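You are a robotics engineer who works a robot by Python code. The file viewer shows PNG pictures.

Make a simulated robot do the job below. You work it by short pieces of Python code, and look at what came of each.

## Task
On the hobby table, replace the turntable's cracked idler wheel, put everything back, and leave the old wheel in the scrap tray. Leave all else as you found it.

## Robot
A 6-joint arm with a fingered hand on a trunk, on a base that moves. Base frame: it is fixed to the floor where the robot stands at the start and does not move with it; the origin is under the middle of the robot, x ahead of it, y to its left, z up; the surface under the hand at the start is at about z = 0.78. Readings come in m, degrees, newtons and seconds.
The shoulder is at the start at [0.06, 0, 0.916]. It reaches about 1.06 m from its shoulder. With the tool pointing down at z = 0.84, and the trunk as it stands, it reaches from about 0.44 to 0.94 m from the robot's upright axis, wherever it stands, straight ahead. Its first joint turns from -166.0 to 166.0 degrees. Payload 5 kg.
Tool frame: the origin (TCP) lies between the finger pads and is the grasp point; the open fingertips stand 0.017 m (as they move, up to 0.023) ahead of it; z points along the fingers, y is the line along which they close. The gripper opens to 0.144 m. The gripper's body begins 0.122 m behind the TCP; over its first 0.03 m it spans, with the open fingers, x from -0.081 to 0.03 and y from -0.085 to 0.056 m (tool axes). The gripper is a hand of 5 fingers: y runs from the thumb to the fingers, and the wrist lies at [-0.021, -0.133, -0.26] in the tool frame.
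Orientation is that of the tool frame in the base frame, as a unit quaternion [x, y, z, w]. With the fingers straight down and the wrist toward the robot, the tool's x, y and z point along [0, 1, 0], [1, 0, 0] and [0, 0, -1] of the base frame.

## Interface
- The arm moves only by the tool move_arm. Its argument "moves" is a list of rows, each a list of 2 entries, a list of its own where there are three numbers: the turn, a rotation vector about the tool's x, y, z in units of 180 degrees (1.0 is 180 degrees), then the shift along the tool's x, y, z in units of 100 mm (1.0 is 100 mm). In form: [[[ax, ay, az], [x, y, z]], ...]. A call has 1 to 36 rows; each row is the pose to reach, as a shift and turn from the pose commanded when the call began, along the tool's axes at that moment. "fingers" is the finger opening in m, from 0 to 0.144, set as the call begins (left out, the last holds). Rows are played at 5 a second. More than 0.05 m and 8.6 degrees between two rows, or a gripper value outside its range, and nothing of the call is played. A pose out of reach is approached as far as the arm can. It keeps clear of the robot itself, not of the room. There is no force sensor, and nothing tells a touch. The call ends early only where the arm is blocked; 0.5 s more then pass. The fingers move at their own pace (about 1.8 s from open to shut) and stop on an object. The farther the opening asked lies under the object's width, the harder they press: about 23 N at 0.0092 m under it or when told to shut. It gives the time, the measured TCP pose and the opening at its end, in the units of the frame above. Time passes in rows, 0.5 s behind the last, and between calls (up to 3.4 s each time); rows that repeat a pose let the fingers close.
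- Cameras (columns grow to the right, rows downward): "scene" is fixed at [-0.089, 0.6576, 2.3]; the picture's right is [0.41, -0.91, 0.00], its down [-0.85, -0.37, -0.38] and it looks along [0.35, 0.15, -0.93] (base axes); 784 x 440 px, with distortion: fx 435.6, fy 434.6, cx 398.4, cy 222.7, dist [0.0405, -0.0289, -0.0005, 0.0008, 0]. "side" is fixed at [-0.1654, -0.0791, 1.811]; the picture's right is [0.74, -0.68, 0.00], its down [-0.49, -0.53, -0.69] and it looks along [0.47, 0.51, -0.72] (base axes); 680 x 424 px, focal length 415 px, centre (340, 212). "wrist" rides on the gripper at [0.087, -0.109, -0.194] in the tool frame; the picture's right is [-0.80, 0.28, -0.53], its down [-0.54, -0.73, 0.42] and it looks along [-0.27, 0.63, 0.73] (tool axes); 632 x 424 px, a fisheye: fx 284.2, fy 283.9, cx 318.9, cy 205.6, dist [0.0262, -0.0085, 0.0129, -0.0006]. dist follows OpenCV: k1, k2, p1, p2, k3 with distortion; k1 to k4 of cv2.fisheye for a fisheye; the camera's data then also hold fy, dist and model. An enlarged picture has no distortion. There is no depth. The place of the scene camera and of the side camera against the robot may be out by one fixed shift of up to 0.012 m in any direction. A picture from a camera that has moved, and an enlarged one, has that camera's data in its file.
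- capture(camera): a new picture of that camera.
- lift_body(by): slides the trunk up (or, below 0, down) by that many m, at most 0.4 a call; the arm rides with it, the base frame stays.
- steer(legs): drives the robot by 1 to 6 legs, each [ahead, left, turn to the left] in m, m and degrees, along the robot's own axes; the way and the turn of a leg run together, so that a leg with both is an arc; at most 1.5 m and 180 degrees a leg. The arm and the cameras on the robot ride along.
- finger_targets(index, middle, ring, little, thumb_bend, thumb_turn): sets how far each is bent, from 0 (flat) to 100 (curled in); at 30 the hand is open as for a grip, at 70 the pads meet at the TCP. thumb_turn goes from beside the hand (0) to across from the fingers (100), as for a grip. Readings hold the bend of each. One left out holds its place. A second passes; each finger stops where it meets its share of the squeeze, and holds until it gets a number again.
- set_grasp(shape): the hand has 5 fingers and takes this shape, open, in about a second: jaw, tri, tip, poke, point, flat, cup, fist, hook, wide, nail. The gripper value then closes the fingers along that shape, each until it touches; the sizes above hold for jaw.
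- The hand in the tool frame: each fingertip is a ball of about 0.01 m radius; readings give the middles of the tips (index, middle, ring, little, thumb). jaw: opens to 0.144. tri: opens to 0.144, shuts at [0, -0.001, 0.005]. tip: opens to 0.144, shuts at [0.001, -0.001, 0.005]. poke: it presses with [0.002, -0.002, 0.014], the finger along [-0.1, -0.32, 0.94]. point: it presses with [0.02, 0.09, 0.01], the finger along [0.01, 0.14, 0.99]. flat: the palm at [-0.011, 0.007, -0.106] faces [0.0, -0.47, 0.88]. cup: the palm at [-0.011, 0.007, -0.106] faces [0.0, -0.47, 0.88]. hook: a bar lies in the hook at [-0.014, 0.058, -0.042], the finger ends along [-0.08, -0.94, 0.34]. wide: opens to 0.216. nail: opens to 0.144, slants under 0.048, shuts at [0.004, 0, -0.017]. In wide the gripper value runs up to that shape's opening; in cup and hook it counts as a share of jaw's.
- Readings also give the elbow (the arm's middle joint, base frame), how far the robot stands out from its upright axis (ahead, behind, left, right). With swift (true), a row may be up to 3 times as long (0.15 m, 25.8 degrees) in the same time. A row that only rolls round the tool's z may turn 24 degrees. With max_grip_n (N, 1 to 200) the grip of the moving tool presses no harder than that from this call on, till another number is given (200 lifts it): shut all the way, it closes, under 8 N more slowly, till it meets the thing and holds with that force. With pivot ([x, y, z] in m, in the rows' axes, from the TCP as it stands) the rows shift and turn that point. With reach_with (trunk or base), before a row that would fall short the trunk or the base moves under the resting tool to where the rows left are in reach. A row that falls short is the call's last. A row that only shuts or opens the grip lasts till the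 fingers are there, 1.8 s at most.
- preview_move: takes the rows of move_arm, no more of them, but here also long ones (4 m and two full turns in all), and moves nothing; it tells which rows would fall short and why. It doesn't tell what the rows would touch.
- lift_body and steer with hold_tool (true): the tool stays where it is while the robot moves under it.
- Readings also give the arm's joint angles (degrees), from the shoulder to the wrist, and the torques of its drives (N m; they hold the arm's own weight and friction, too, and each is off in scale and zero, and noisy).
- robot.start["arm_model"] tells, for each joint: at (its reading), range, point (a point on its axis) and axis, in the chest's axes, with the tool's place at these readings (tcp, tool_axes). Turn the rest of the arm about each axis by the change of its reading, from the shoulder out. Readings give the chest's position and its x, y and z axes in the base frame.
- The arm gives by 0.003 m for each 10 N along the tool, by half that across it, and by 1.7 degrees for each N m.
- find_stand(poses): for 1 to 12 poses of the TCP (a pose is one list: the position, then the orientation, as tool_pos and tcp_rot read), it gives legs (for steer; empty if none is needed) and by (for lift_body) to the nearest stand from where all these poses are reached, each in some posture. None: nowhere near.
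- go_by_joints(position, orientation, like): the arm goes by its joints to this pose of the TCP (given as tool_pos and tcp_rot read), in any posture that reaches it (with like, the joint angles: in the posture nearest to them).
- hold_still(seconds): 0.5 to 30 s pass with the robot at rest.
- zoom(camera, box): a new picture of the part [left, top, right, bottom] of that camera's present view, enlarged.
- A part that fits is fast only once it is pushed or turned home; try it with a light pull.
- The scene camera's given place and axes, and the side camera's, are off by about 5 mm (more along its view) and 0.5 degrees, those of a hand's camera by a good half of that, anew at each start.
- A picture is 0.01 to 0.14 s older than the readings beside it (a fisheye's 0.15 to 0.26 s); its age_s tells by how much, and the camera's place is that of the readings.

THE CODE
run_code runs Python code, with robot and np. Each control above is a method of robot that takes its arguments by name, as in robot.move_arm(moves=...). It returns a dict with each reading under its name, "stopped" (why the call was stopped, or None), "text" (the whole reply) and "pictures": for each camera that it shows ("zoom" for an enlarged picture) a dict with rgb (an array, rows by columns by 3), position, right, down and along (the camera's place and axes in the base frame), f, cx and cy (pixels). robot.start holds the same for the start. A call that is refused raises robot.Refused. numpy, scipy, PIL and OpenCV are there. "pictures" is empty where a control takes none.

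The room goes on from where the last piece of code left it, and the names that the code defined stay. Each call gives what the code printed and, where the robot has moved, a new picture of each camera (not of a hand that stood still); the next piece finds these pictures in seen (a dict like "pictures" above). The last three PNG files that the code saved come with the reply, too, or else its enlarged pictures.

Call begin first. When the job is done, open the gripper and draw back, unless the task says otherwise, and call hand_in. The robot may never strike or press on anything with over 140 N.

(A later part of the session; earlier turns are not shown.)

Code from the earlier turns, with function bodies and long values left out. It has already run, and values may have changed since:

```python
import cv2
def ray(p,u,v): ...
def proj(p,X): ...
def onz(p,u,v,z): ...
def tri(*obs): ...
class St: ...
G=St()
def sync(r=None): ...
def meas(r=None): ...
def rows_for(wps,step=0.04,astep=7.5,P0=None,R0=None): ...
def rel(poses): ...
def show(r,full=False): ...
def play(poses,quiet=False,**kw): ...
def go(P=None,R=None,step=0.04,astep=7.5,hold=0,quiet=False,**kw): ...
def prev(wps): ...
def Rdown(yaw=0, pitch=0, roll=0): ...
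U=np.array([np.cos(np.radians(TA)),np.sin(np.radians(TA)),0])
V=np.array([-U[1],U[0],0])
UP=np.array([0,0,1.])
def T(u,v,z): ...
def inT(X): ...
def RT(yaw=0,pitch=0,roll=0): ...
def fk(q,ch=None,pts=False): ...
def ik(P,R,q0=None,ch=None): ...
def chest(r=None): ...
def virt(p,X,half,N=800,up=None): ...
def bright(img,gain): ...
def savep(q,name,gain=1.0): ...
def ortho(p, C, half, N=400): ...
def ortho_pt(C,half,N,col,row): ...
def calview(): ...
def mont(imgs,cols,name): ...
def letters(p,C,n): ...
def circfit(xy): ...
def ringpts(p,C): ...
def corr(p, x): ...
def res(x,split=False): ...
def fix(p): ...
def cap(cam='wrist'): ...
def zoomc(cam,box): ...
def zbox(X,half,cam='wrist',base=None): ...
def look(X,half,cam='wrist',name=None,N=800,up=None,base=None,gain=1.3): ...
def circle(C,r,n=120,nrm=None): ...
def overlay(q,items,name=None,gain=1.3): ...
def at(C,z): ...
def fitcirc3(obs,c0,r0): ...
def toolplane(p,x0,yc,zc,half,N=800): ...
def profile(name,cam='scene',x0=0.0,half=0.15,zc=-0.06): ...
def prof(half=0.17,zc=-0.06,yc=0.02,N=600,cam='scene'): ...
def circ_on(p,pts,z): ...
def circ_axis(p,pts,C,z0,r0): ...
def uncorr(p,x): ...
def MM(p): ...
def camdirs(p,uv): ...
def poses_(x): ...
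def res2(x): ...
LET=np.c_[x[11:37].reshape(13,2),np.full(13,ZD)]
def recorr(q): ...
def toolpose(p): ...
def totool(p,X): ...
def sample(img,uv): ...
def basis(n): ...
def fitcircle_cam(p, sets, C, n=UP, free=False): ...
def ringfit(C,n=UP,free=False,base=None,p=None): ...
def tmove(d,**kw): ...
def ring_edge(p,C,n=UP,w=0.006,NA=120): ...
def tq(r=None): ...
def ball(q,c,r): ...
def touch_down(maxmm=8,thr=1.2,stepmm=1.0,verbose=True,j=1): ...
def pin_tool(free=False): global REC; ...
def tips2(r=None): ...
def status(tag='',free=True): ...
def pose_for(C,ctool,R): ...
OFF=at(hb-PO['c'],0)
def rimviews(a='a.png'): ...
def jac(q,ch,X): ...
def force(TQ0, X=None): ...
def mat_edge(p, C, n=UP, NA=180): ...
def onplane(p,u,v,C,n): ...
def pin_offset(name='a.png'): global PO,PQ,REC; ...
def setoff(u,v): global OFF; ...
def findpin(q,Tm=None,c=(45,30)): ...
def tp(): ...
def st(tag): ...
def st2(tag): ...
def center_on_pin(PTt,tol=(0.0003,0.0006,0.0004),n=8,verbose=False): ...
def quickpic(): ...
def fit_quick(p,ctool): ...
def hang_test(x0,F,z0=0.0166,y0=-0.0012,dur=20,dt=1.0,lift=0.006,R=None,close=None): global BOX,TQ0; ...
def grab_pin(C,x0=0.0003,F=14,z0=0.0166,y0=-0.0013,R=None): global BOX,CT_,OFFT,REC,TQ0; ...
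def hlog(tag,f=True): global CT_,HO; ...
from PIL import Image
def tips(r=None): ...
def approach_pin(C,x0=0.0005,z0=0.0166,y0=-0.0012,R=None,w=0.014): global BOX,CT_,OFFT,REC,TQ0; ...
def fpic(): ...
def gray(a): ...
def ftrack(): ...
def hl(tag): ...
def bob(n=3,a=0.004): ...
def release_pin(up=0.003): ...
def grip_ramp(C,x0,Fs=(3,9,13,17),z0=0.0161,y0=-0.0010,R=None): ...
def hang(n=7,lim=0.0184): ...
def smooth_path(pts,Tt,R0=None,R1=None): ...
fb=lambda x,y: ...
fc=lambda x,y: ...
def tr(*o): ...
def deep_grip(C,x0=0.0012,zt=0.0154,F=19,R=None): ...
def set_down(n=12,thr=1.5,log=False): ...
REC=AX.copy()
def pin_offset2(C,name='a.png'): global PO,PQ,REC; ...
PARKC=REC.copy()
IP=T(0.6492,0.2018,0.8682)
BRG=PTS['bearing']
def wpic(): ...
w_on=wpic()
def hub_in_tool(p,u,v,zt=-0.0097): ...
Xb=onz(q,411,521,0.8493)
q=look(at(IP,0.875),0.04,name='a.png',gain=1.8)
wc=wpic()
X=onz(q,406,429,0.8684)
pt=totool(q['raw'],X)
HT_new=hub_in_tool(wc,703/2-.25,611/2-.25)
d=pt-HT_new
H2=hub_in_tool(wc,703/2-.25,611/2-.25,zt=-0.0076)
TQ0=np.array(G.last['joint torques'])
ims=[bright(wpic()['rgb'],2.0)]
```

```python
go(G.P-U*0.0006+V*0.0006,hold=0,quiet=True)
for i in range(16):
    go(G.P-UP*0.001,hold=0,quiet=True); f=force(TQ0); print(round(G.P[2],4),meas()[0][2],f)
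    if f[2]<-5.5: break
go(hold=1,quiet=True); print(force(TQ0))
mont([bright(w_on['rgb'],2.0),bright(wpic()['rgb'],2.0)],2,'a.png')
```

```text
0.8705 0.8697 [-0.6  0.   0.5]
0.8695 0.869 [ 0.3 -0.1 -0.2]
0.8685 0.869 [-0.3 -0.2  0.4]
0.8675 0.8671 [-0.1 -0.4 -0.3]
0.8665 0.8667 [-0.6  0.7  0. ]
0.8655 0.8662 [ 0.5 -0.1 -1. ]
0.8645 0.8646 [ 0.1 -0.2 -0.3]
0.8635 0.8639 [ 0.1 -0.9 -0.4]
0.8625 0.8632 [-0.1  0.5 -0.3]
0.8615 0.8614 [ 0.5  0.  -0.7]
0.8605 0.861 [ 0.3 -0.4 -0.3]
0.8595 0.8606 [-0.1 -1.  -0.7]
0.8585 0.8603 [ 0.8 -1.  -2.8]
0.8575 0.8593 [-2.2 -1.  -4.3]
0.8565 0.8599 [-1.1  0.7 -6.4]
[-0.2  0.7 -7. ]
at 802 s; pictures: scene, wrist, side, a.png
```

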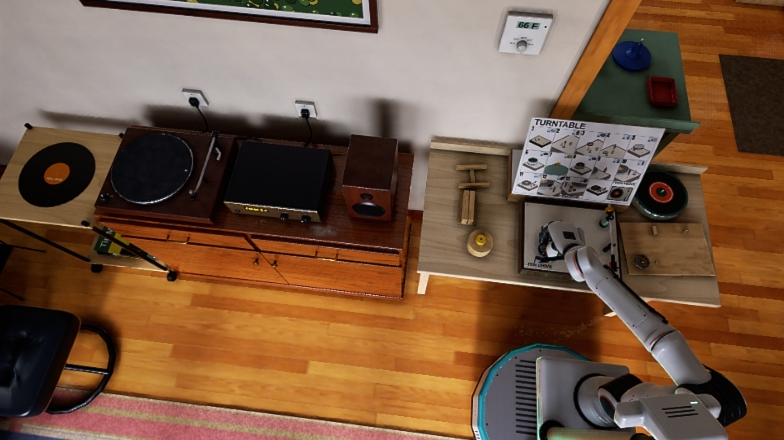

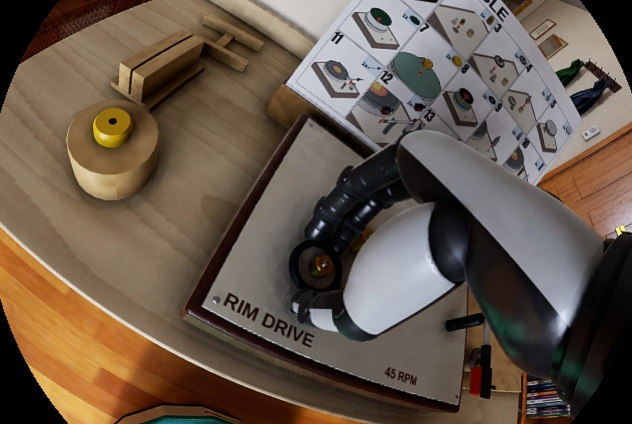

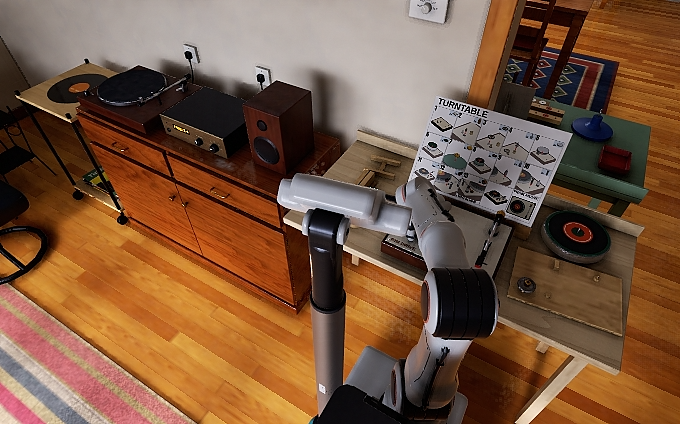

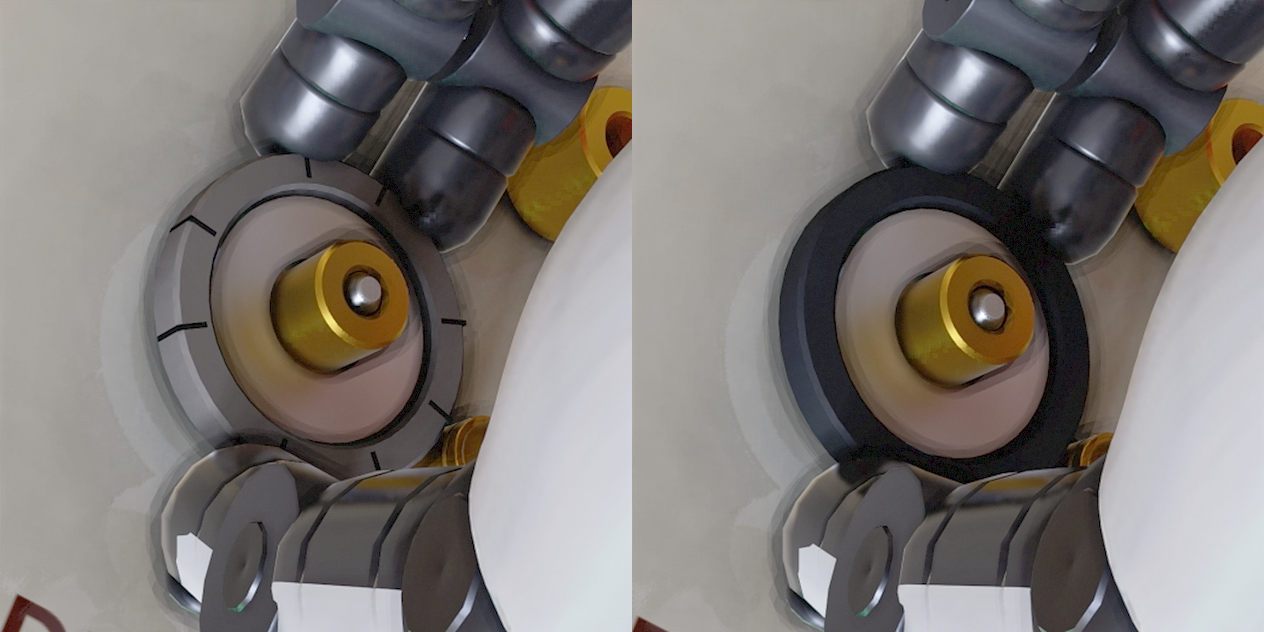

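```python
go(G.P+UP*0.0028,hold=1,quiet=True)
go(hold=5,fingers=0.060,quiet=True)
go(G.P+UP*0.05,step=0.01,quiet=True)
go(T(0.70,0.13,0.935),hold=3,quiet=True)
q1=look(T(0.675,0.195,0.855),0.06,name='a.png',gain=1.5)
go(T(0.76,0.20,0.95),RT(-40),hold=3,quiet=True)
q2=look(T(0.675,0.195,0.855),0.06,name='b.png',gain=1.5)
```

```text
at 810 s; pictures: scene, wrist, side, a.png, b.png
```

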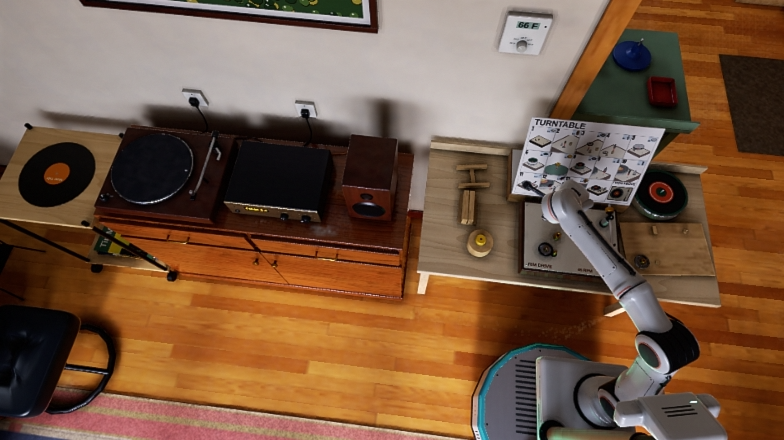

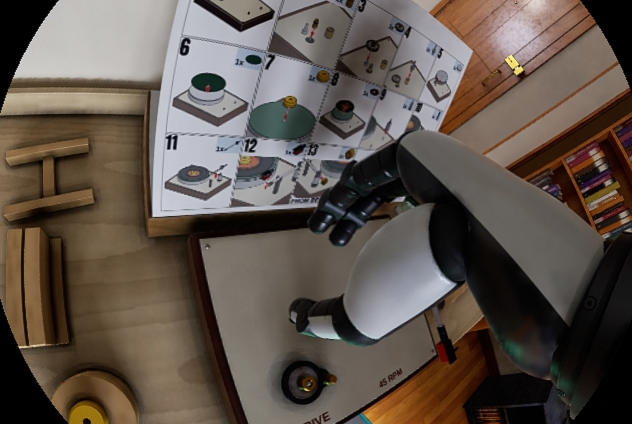

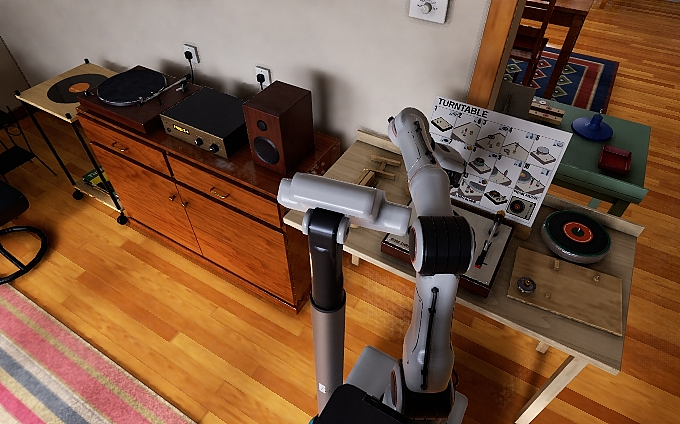

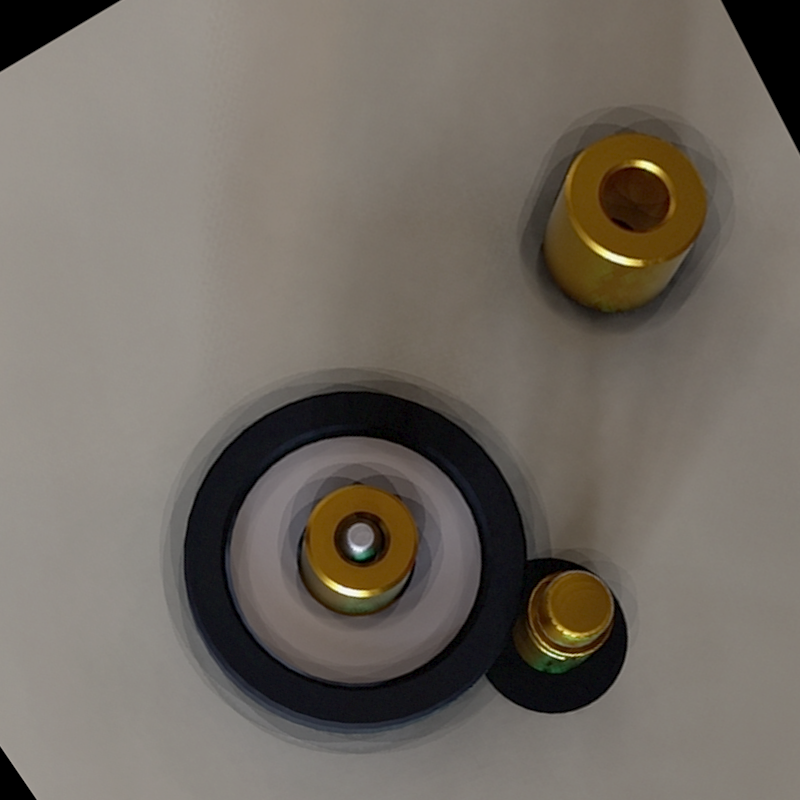

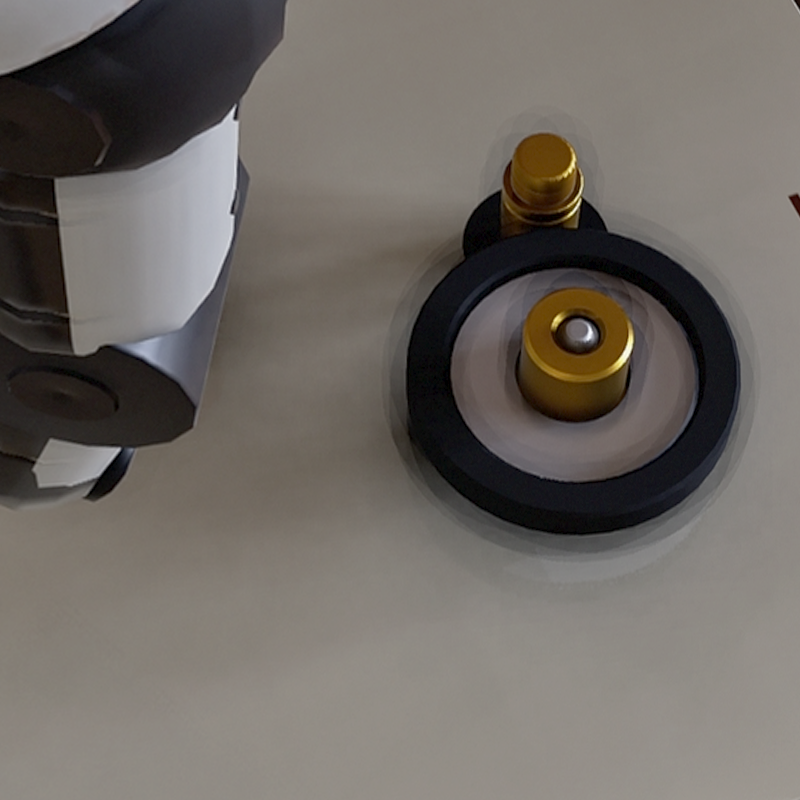

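```python
go(T(0.72,0.12,0.985),RT(),quiet=True)
G.last=robot.set_grasp(shape='tip')
go(hold=6,fingers=0.012,max_grip_n=200,quiet=True)
WP=[G.P.copy(),T(0.713,0.0,0.985),T(0.745,-0.14,0.98),T(0.83,-0.232,0.94),T(0.936,-0.26,0.90)]
path=smooth_path(WP,4.0); play(path,quiet=True)
go(at(PARKC,PARKC[2]+0.0667)-V*0.025,hold=3,quiet=True)
pin_offset2(PARKC); PARKC=REC.copy()
```

```text
Traceback (most recent call last):
  File "code133", line 6, in <module>
    path=smooth_path(WP,4.0); play(path,quiet=True)
                              ~~~~^^^^^^^^^^^^^^^^^
  File "code7", line 36, in play
    r=robot.move_arm(moves=rel(ch),**kw); G.last=r
Refused: row 10 steps farther than a row can; nothing moved
at 817 s; pictures: scene, wrist, side
```

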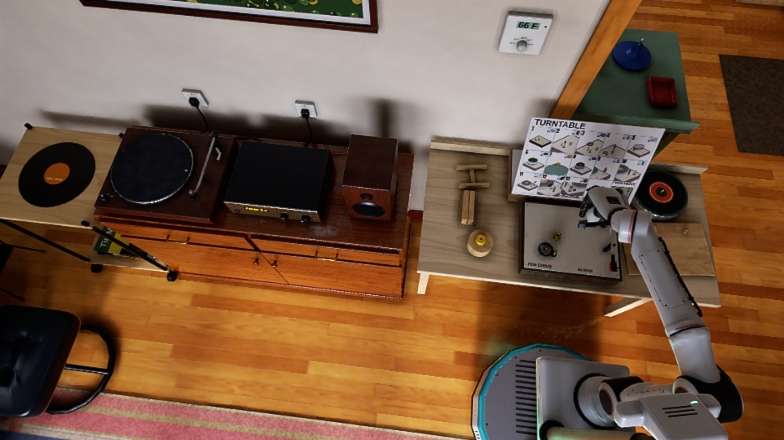

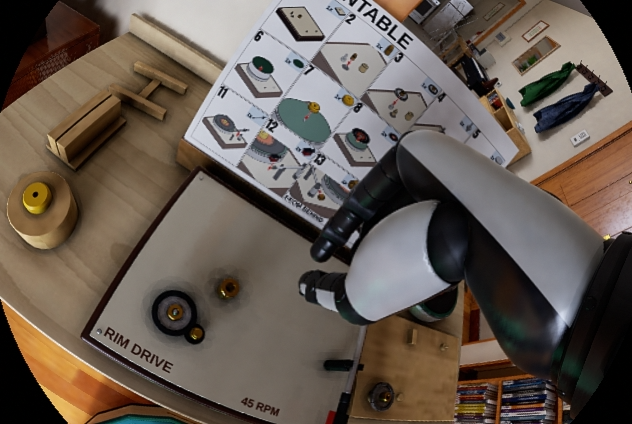

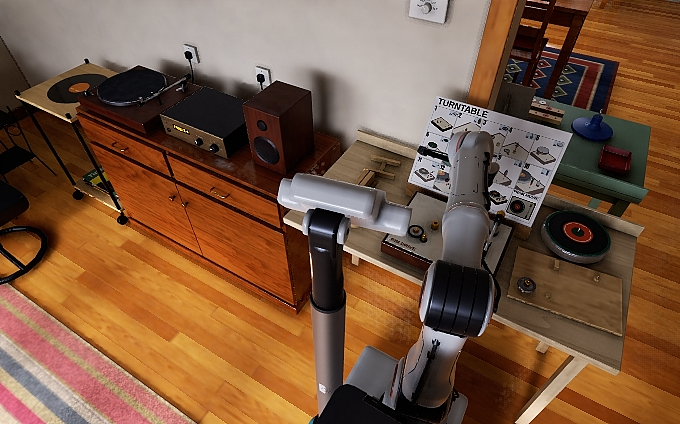

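```python
go(T(0.7035,0.158,0.925),hold=3,quiet=True)
print({k:inT(v) for k,v in LET.items()} if isinstance(LET,dict) else LET)
qb=look(BRG,0.02,name='a.png',gain=1.6)
PATCH=[T(0.592,0.245,0.8413),T(0.592,0.195,0.8413),T(0.592,0.06,0.8413)]
REFP=[zbox(X,0.03) for X in PATCH]
REFO=[ortho(p,X,0.025,N=400) for p,X in zip(REFP,PATCH)]
mont([bright(o,1.6) for o in REFO],3,'b.png')
```

```text
[[0.4921 0.4185 0.8413]
 [0.4941 0.4104 0.8413]
 [0.4967 0.4021 0.8413]
 [0.5013 0.3864 0.8413]
 [0.5049 0.3757 0.8413]
 [0.5069 0.3677 0.8413]
 [0.5094 0.3607 0.8413]
 [0.5119 0.3509 0.8413]
 [0.5393 0.2589 0.8413]
 [0.5416 0.2519 0.8413]
 [0.5455 0.2403 0.8413]
 [0.5487 0.2316 0.8413]
 [0.551  0.2208 0.8413]]
at 818 s; pictures: scene, wrist, side, a.png, b.png
```

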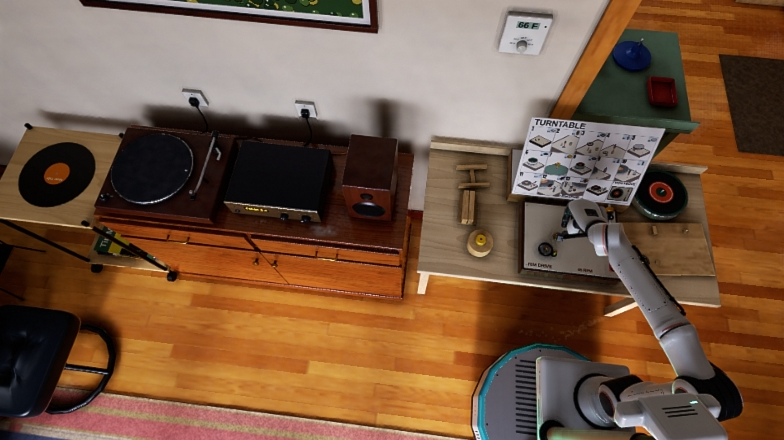

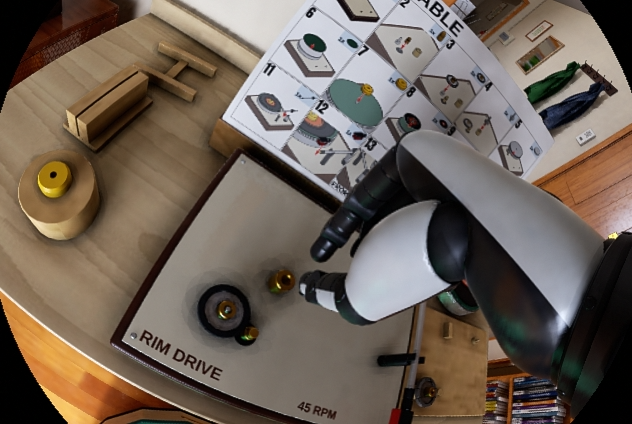

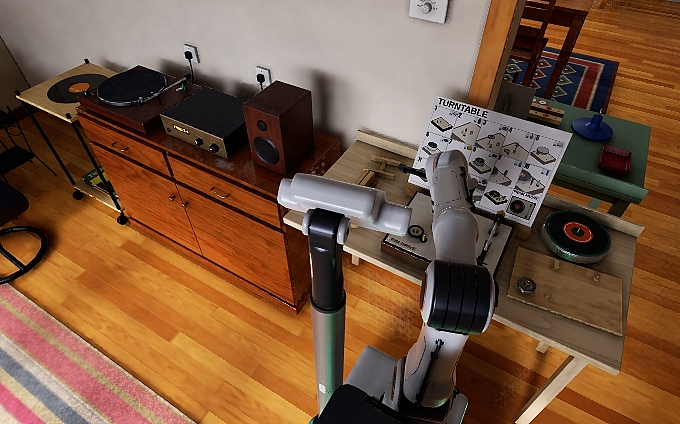

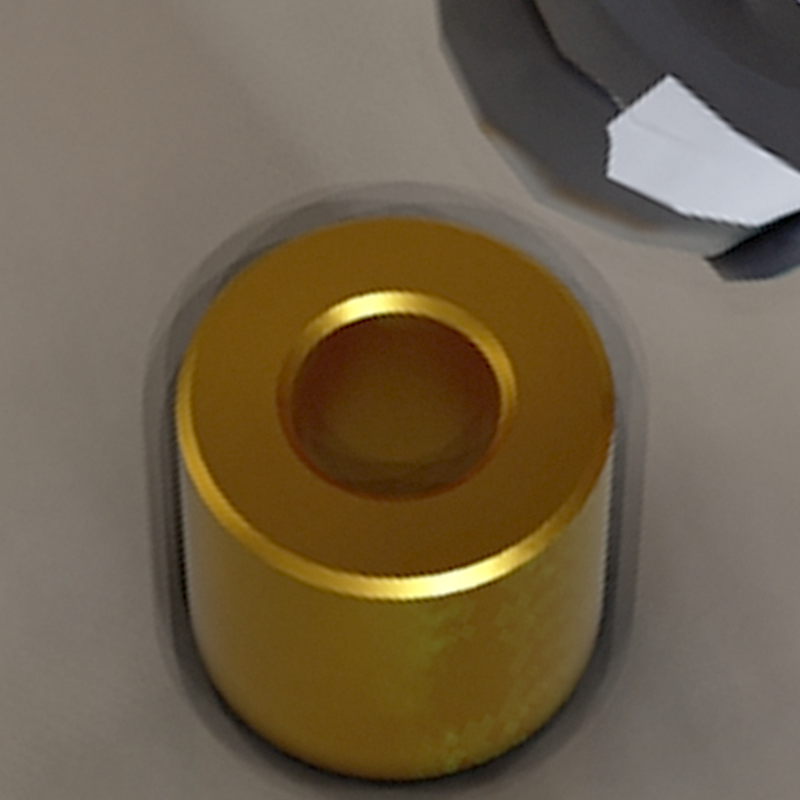

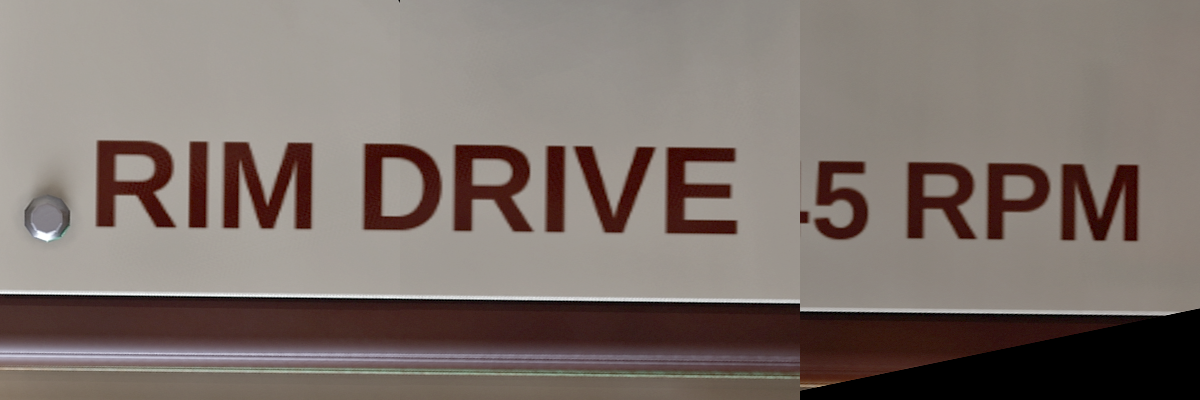

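```python
BRG_ref=onz(qb,397,394,0.8632); print(inT(BRG_ref))
def deck_fix(verbose=True):
    S=[];D=[]
    for X,ref in zip(PATCH,REFO):
        o=ortho(zbox(X,0.03),X,0.025,N=400); t=gray(ref)[120:260,50:350]
        m=cv2.matchTemplate(gray(o),t,cv2.TM_CCOEFF_NORMED); _,mx,_,l=cv2.minMaxLoc(m)
        d=-np.array([l[1]-120,l[0]-50])*0.000125
        if verbose: print('   patch',(d*1000).round(2),round(mx,2))
        if mx>0.8: S.append(inT(X)[:2]); D.append(inT(X)[:2]+d)
    S=np.array(S);D=np.array(D); s=S[:,0]+1j*S[:,1]; d=D[:,0]+1j*D[:,1]
    a=np.vdot(s-s.mean(),d-d.mean())/np.vdot(s-s.mean(),s-s.mean()); b=inT(BRG_ref); z=a*(b[0]+1j*b[1]-s.mean())+d.mean()
    return T(z.real,z.imag,0.8632)
go(at(G.P,0.985),quiet=True)
WP=[G.P.copy(),T(0.713,0.0,0.985),T(0.745,-0.14,0.98),T(0.83,-0.232,0.94),T(0.936,-0.26,0.90)]
path=smooth_path(WP,5.2); play(path,quiet=True)
go(at(PARKC,PARKC[2]+0.0667)-V*0.025,hold=3,quiet=True)
pin_offset2(PARKC); PARKC=REC.copy()
```

```text
[0.7043 0.1597 0.8632]
ring [ 0.9387 -0.2374  0.8178] tool [26.1193  0.3272 66.6403] tilt [ 0.1657 -0.0034]
at 826 s; pictures: scene, wrist, side, a.png
```

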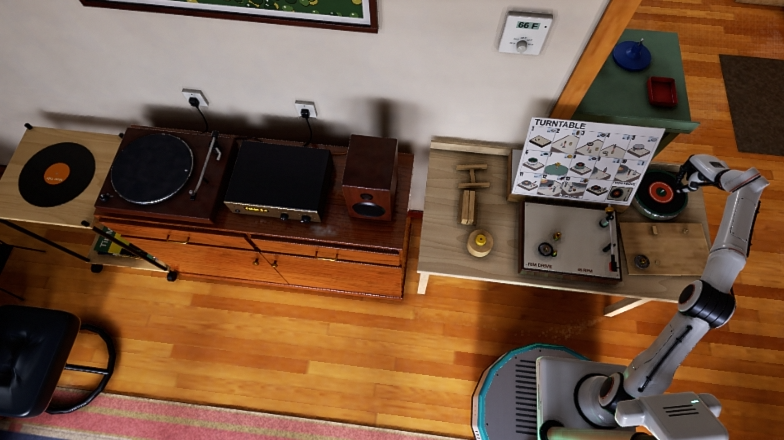

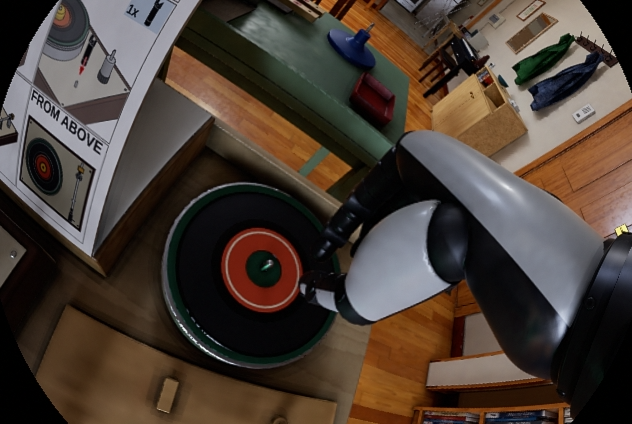

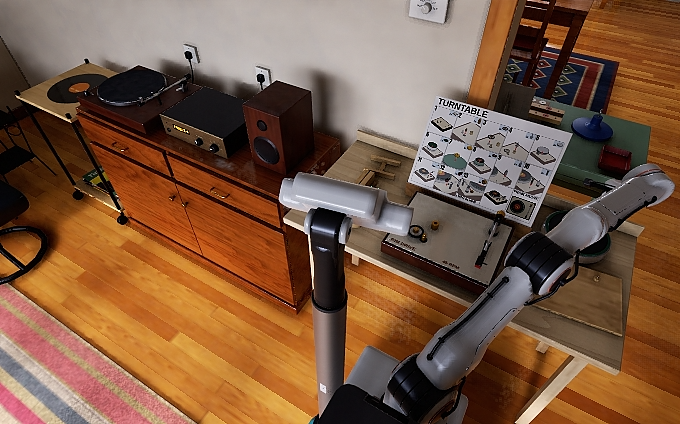

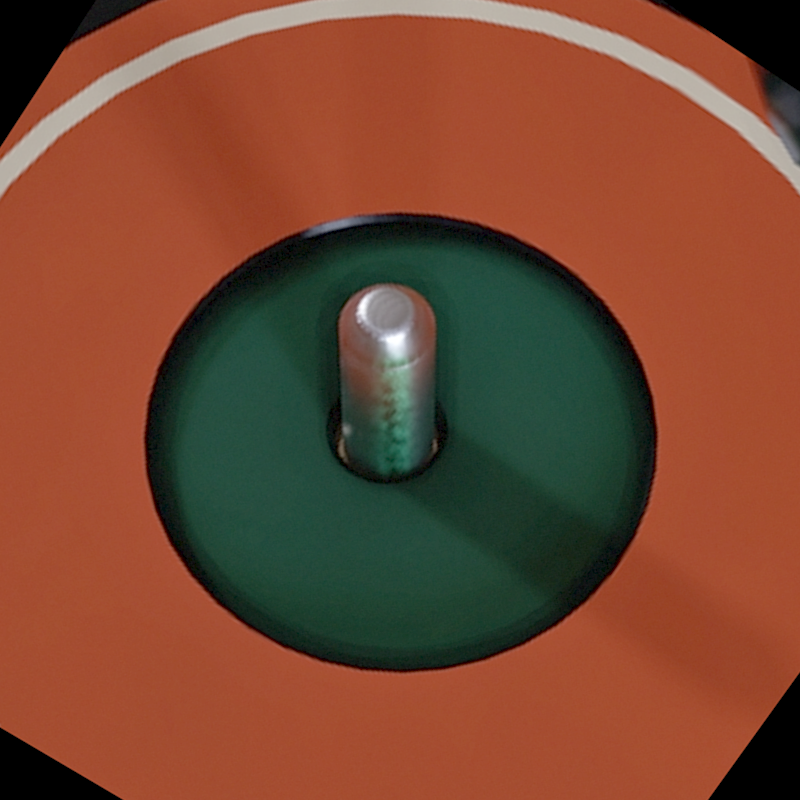

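```python
setoff(387,311)
p=grip_ramp(PARKC,0.0011,Fs=(3,9,13,18),z0=0.0160)
ok=hang()
Image.fromarray(bright(fpic(),2.0)).save('a.png'); print(inT(HO['c']),ok)
```

```text
pin-ring mm [1.3513 0.2369 0.    ]
start [ 1.21 -1.33 16.22]
F3 t=831.4 pin [ 1.06 -1.82 15.57] tilt [-0.1  0.2] k 86 F [-1.6 -0.   2.9] I [ 2. 11.  7.] T [  0. -13.   4.] w 0.003
     {'T': (-6, 19, 0.99), 'I': (-6, 1, 0.79)}
F9 t=832.5 pin [ 1.04 -1.49 15.7 ] tilt [0.2 0.2] k 87 F [-0.8 -0.1  2.4] I [ 2. 11.  7.] T [ -1. -12.   4.] w 0.0017
     {'T': (-3, 5, 0.96), 'I': (-4, 0, 0.79)}
F13 t=833.6 pin [ 1.17 -1.48 15.51] tilt [0.3 0.3] k 87 F [-1.3  0.2  3.3] I [ 2. 10.  6.] T [ -1. -12.   4.] w 0.0025
     {'T': (-2, 4, 0.99), 'I': (-7, 1, 0.78)}
F18 t=834.7 pin [ 1.02 -1.5  15.33] tilt [0.3 0.2] k 87 F [-1.5 -0.1  3.8] I [ 2. 10.  6.] T [ -1. -12.   4.] w 0.0029
     {'T': (-1, 2, 0.99), 'I': (-2, 1, 0.78)}
up1 t=835.6 pin [ 1.06 -1.38 15.46] tilt [0. 0.] k 87 F [-1.9  0.   7. ] I [ 2. 10.  6.] T [ -1. -12.   4.] w 0.0029
up2 t=835.9 pin [ 0.98 -1.4  15.8 ] tilt [0.  0.1] k 87 F [-1.7  0.2 10.9] I [ 2. 10.  6.] T [ -1. -12.   4.] w 0.0028
up3 t=836.3 pin [ 0.94 -1.58 15.89] tilt [0.6 0.2] k 87 F [-1.3 -0.3 12.3] I [ 2. 10.  6.] T [ -1. -12.   4.] w 0.0028
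up4 t=837.1 pin [ 1.07 -1.8  15.96] tilt [ 1.4 -0.1] k 87 F [-1.6 -0.7 13.2] I [ 2. 10.  6.] T [ -1. -12.   4.] w 0.0028
up5 t=837.8 pin [ 1.08 -1.86 15.96] tilt [ 1.7 -0.1] k 86 F [-1.3 -0.8 13. ] I [ 2. 10.  6.] T [ -1. -12.   4.] w 0.0028
up6 t=838.5 pin [ 1.02 -1.86 15.99] tilt [ 1.6 -0. ] k 86 F [-0.4 -0.4 13. ] I [ 2. 10.  6.] T [ -1. -12.   4.] w 0.0028
up7 t=838.9 pin [ 1.11 -1.85 16.01] tilt [ 1.6 -0.3] k 88 F [-1.6 -0.4 12.3] I [ 2. 10.  6.] T [ -1. -12.   4.] w 0.0028
hold t=840.9 pin [ 1.09 -1.9  15.94] tilt [ 1.8 -0.2] k 87 F [-1.6 -0.5 13.1] I [ 2. 10.  6.] T [ -1. -12.   4.] w 0.0028
     {'T': (-1, 2, 0.99), 'I': (-2, 2, 0.84)}
[ 0.9362 -0.2369  0.8225] True
at 841 s; pictures: scene, wrist, side, a.png
```

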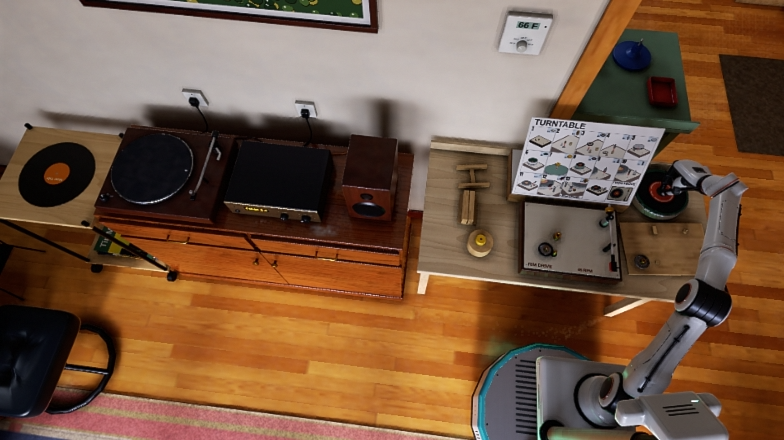

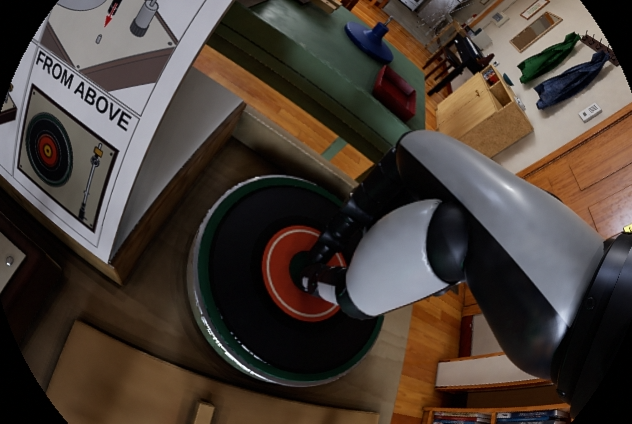

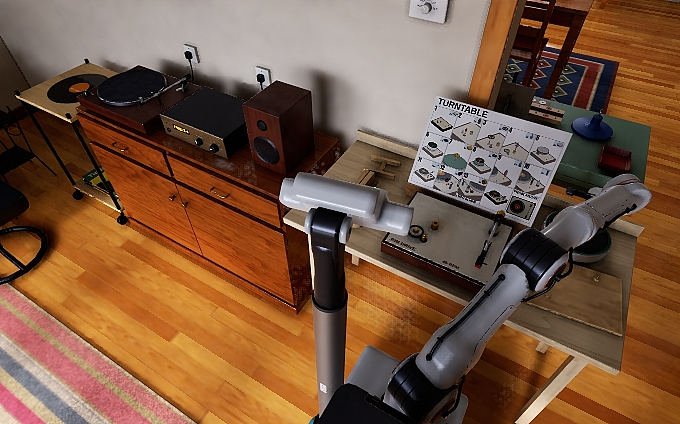

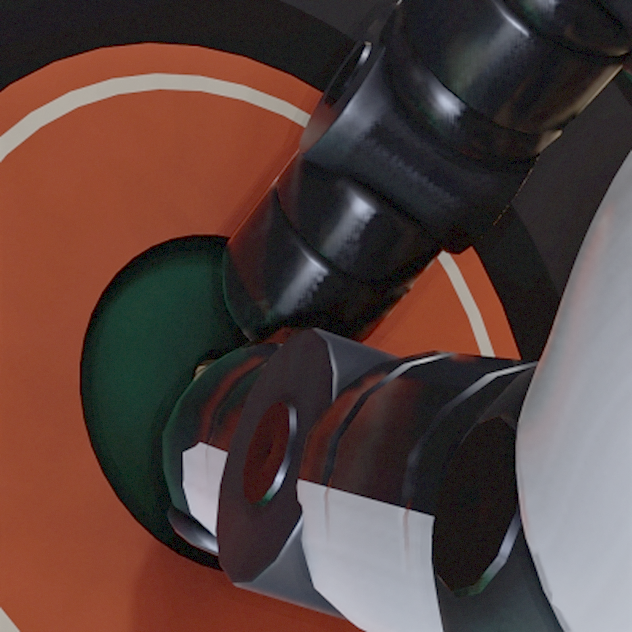

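```python
P0=G.P.copy(); p=bob()
if p[2]<0.0164 and 0.0004<p[0]<0.002:
    path=smooth_path([G.P,at(G.P,0.882)],1.6); play(path,quiet=True); p=hlog('up',f=False); print(ftrack(),inT(HO['c']))
    if p[2]<0.0169 and 0.0002<p[0]<0.0024:
        W2=[G.P.copy(),T(0.83,-0.232,0.934),T(0.745,-0.14,0.982),T(0.713,0.0,0.987),T(0.7055,0.158,0.985)]
        path=smooth_path(W2,5.6); r=play(path); p=hlog('there',f=False); print(ftrack(),inT(HO['c']))
        path=smooth_path([G.P,at(G.P,0.927)],1.8); play(path+[path[-1]],quiet=True); p=hlog('low',f=False); print(ftrack(),inT(HO['c']))
        def shaft_err():
            B=deck_fix(); tip_=HO['c']+OFF-HO['n']*0.036
            print('bearing',inT(B),'shaft tip',inT(tip_),'err mm',(inT(B-tip_)*1000).round(2)); return B-tip_
        e=shaft_err()
Image.fromarray(bright(fpic(),2.0)).save('a.png')
```

```text
bob t=842.6 pin [ 1.   -1.85 16.07] tilt [1.6 0.2] k 86 F [-1.9 -0.4 13.7] I [ 2. 10.  6.] T [ -1. -12.   4.] w 0.0028
     {'T': (-1, 2, 0.99), 'I': (-2, 2, 0.84)}
up t=845.0 pin [ 1.   -1.97 16.09] tilt [2.1 0.2] k 87 F  I [ 2. 10.  6.] T [ -1. -12.   4.] w 0.0028
{'T': (0, 2, 0.99), 'I': (-3, 2, 0.85)} [ 0.935  -0.238   0.8661]
t 851.4 pos [0.6282 0.3604 0.9837] err mm [ 1.6015 -0.2502 -1.3   ] rot err [ 0.2   0.28 -0.15] w 0.0023 stopped None
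there t=851.4 pin [ 2.57 -1.97 16.54] tilt [ 4.1 -1.1] k 88 F  I [ 3. 10.  6.] T [  2. -11.   5.] w 0.0023
{'T': (-8, -7, 0.99), 'I': (-13, -4, 0.96)} [0.7015 0.1595 0.9689]
low t=853.6 pin [ 2.46 -2.08 16.71] tilt [ 4.6 -0.6] k 88 F  I [ 3. 10.  6.] T [  2. -11.   4.] w 0.0023
{'T': (-8, -7, 0.99), 'I': (-13, -4, 0.96)} [0.704  0.1599 0.9095]
   patch [-0.12 -0.38] 1.0
   patch [-0.12 -0.12] 1.0
   patch [0. 0.] 1.0
bearing [0.704  0.1596 0.8632] shaft tip [0.7025 0.1605 0.8737] err mm [  1.54  -0.86 -10.47]
at 854 s; pictures: scene, wrist, side, a.png
```

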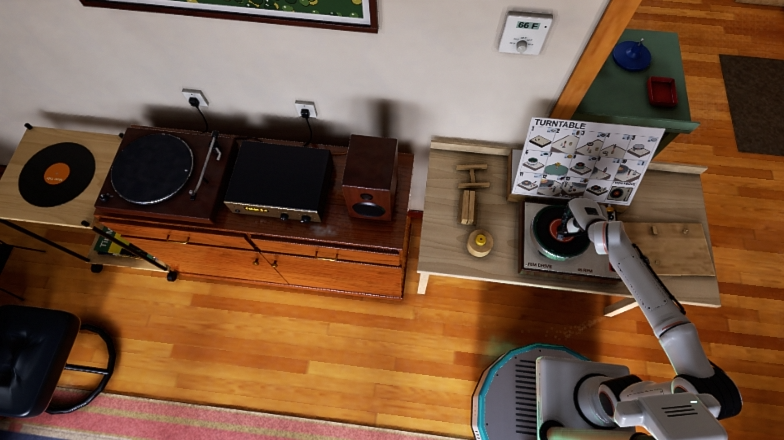

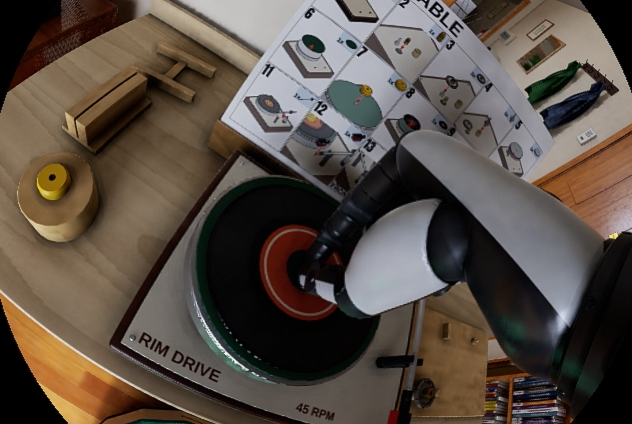

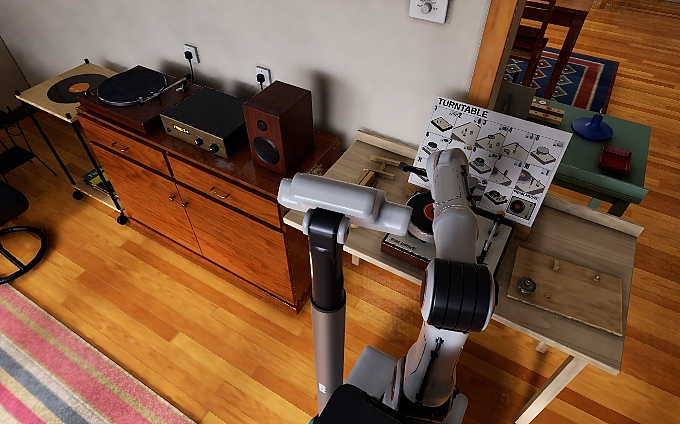

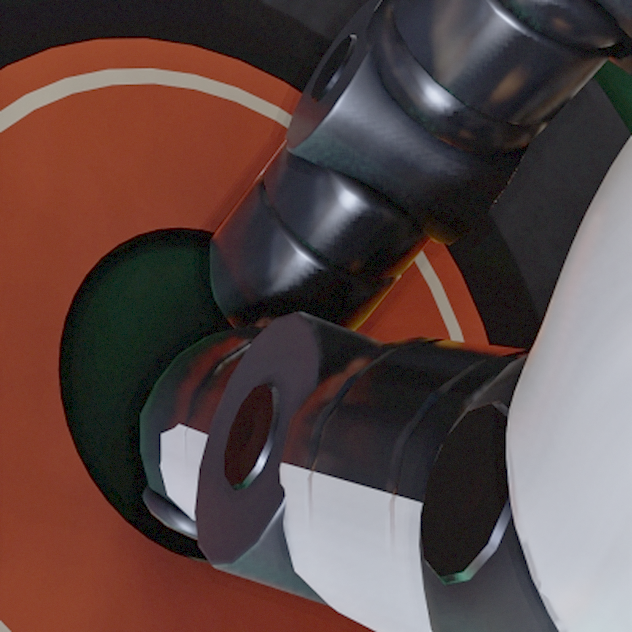

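```python
R1=RT(0,-3.0); print(inT(R1.apply([0,0,-1])))
Cp=G.P+G.R.apply([0.002,-0.001,0.005]); P1=pose_for(Cp,[0.002,-0.001,0.005],R1)-V*0.0007-U*0.0008
path=smooth_path([G.P,P1-UP*0.003],1.2,G.R,R1); play(path+[path[-1]]*2,quiet=True); p=hlog('pitched',f=False); print(ftrack())
e=shaft_err()
Image.fromarray(bright(fpic(),2.0)).save('a.png')
```

```text
[-0.0523 -0.      0.9986]
pitched t=856.1 pin [ 3.15 -1.95 17.23] tilt [ 0.8 -0.9] k 87 F  I [ 3. 10.  6.] T [  3. -12.   4.] w 0.0022
{'T': (-17, -14, 0.96), 'I': (-12, -6, 0.95)}
   patch [ 0.   -0.75] 1.0
   patch [ 0.25 -0.75] 1.0
   patch [ 0.5  -1.38] 1.0
bearing [0.705  0.159  0.8632] shaft tip [0.7053 0.161  0.8707] err mm [-0.35 -1.98 -7.48]
at 856 s; pictures: scene, wrist, side, a.png
```

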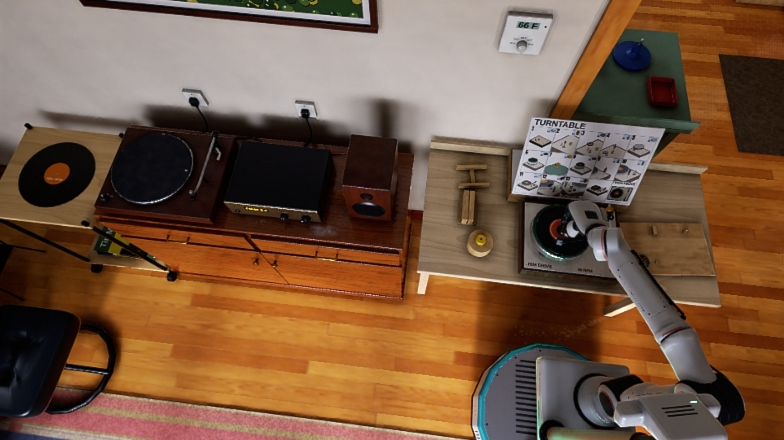

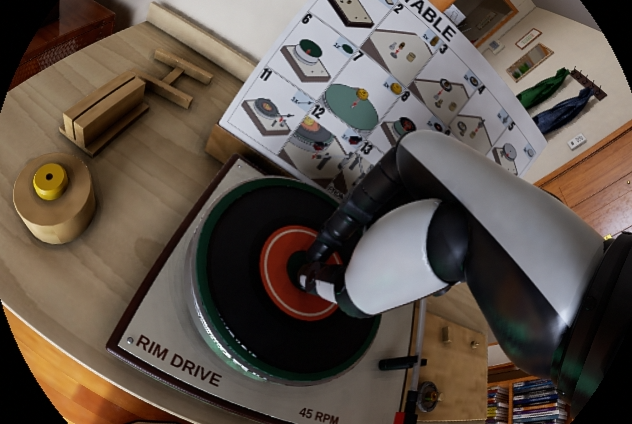

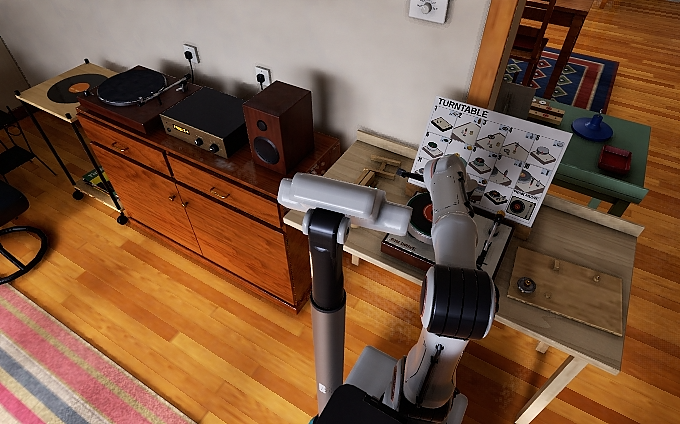

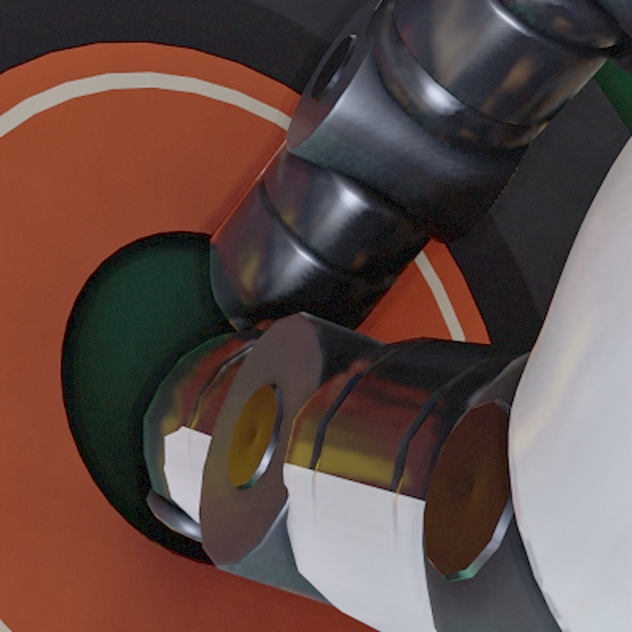

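```python
go(G.P-V*0.0017-U*0.0002-UP*0.004,step=0.002,hold=1,quiet=True); p=hlog('near',f=False); e=shaft_err()
if np.linalg.norm(e[:2])>0.0008: go(G.P+np.r_[e[:2]*0.8,0],hold=0,quiet=True)
TQ0=np.array(G.last['joint torques'])
for i in range(16):
    go(G.P-UP*0.002,step=0.001,hold=0,quiet=True); p=hlog(f'z={G.P[2]:.4f}'); print('      ring',inT(HO['c']))
    if force(TQ0)[2]<-7: break
Image.fromarray(bright(fpic(),2.0)).save('a.png')
```

```text
near t=857.1 pin [ 2.97 -1.88 17.16] tilt [ 0.3 -0.4] k 88 F  I [ 3. 11.  6.] T [  3. -12.   4.] w 0.0015
   patch [ 0.5  -0.62] 0.99
   patch [ 0.5  -0.62] 0.99
   patch [ 0.75 -1.13] 1.0
bearing [0.7052 0.1591 0.8632] shaft tip [0.7049 0.1593 0.8664] err mm [ 0.29 -0.28 -3.18]
z=0.9180 t=857.9 pin [ 3.19 -2.07 17.12] tilt [ 1.  -1.3] k 87 F [ 0.9 -0.2 -1.2] I [ 3. 10.  5.] T [  3. -12.   4.] w 0.0015
      ring [0.7038 0.1583 0.9005]
z=0.9160 t=858.7 pin [ 3.08 -2.02 17.13] tilt [ 0.8 -0.8] k 87 F [ 0.9  0.1 -1.5] I [ 3. 10.  6.] T [  3. -12.   4.] w 0.0015
      ring [0.7014 0.1598 0.8979]
z=0.9140 t=859.3 pin [ 3.09 -2.03 17.13] tilt [ 0.9 -0.8] k 87 F [ 0.9 -0.4 -1. ] I [ 3. 10.  6.] T [  3. -12.   4.] w 0.0015
      ring [0.7016 0.159  0.8968]
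z=0.9120 t=859.9 pin [ 3.13 -2.04 17.14] tilt [ 0.9 -1. ] k 87 F [ 1.1 -0.1 -1.9] I [ 3. 10.  6.] T [  3. -12.   4.] w 0.0015
      ring [0.7031 0.1586 0.8945]
z=0.9100 t=860.5 pin [ 3.03 -2.06 17.15] tilt [ 1.1 -1.2] k 87 F [ 1.4  0.  -1.9] I [ 4. 12.  6.] T [  2. -11.   4.] w 0.0014
      ring [0.7044 0.1574 0.8923]
z=0.9080 t=861.4 pin [ 2.9  -1.96 17.32] tilt [ 1.1 -1.3] k 87 F [ 1.1  0.5 -2.2] I [ 4. 12.  6.] T [  2. -11.   4.] w 0.0014
      ring [0.7027 0.1593 0.89  ]
z=0.9060 t=862.1 pin [ 2.86 -1.96 17.31] tilt [ 1.  -0.9] k 87 F [ 0.9 -0.2 -1.4] I [ 4. 12.  6.] T [  2. -11.   4.] w 0.0014
      ring [0.7026 0.1575 0.8882]
z=0.9040 t=862.7 pin [ 2.86 -1.98 17.35] tilt [ 1.1 -1. ] k 87 F [ 0.6 -0.4 -1.1] I [ 4. 12.  6.] T [  2. -11.   4.] w 0.0014
      ring [0.7029 0.1577 0.8868]
z=0.9020 t=863.3 pin [ 2.97 -2.01 17.38] tilt [ 1.2 -1.5] k 87 F [ 1.  -0.2 -1.3] I [ 4. 12.  6.] T [  2. -11.   4.] w 0.0014
      ring [0.703  0.1581 0.885 ]
z=0.9000 t=863.8 pin [ 3.01 -2.03 17.4 ] tilt [ 1.4 -1.6] k 88 F [-0.1 -1.1 -2.2] I [ 3. 10.  6.] T [  2. -11.   4.] w 0.0014
      ring [0.7034 0.1587 0.8835]
z=0.8980 t=864.4 pin [ 3.03 -2.06 17.09] tilt [ 1.3 -1.4] k 87 F [ 1.5 -1.2 -8.8] I [ 3. 10.  6.] T [  2. -11.   4.] w 0.0014
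      ring [0.7027 0.1585 0.8823]
at 864 s; pictures: scene, wrist, side, a.png
```

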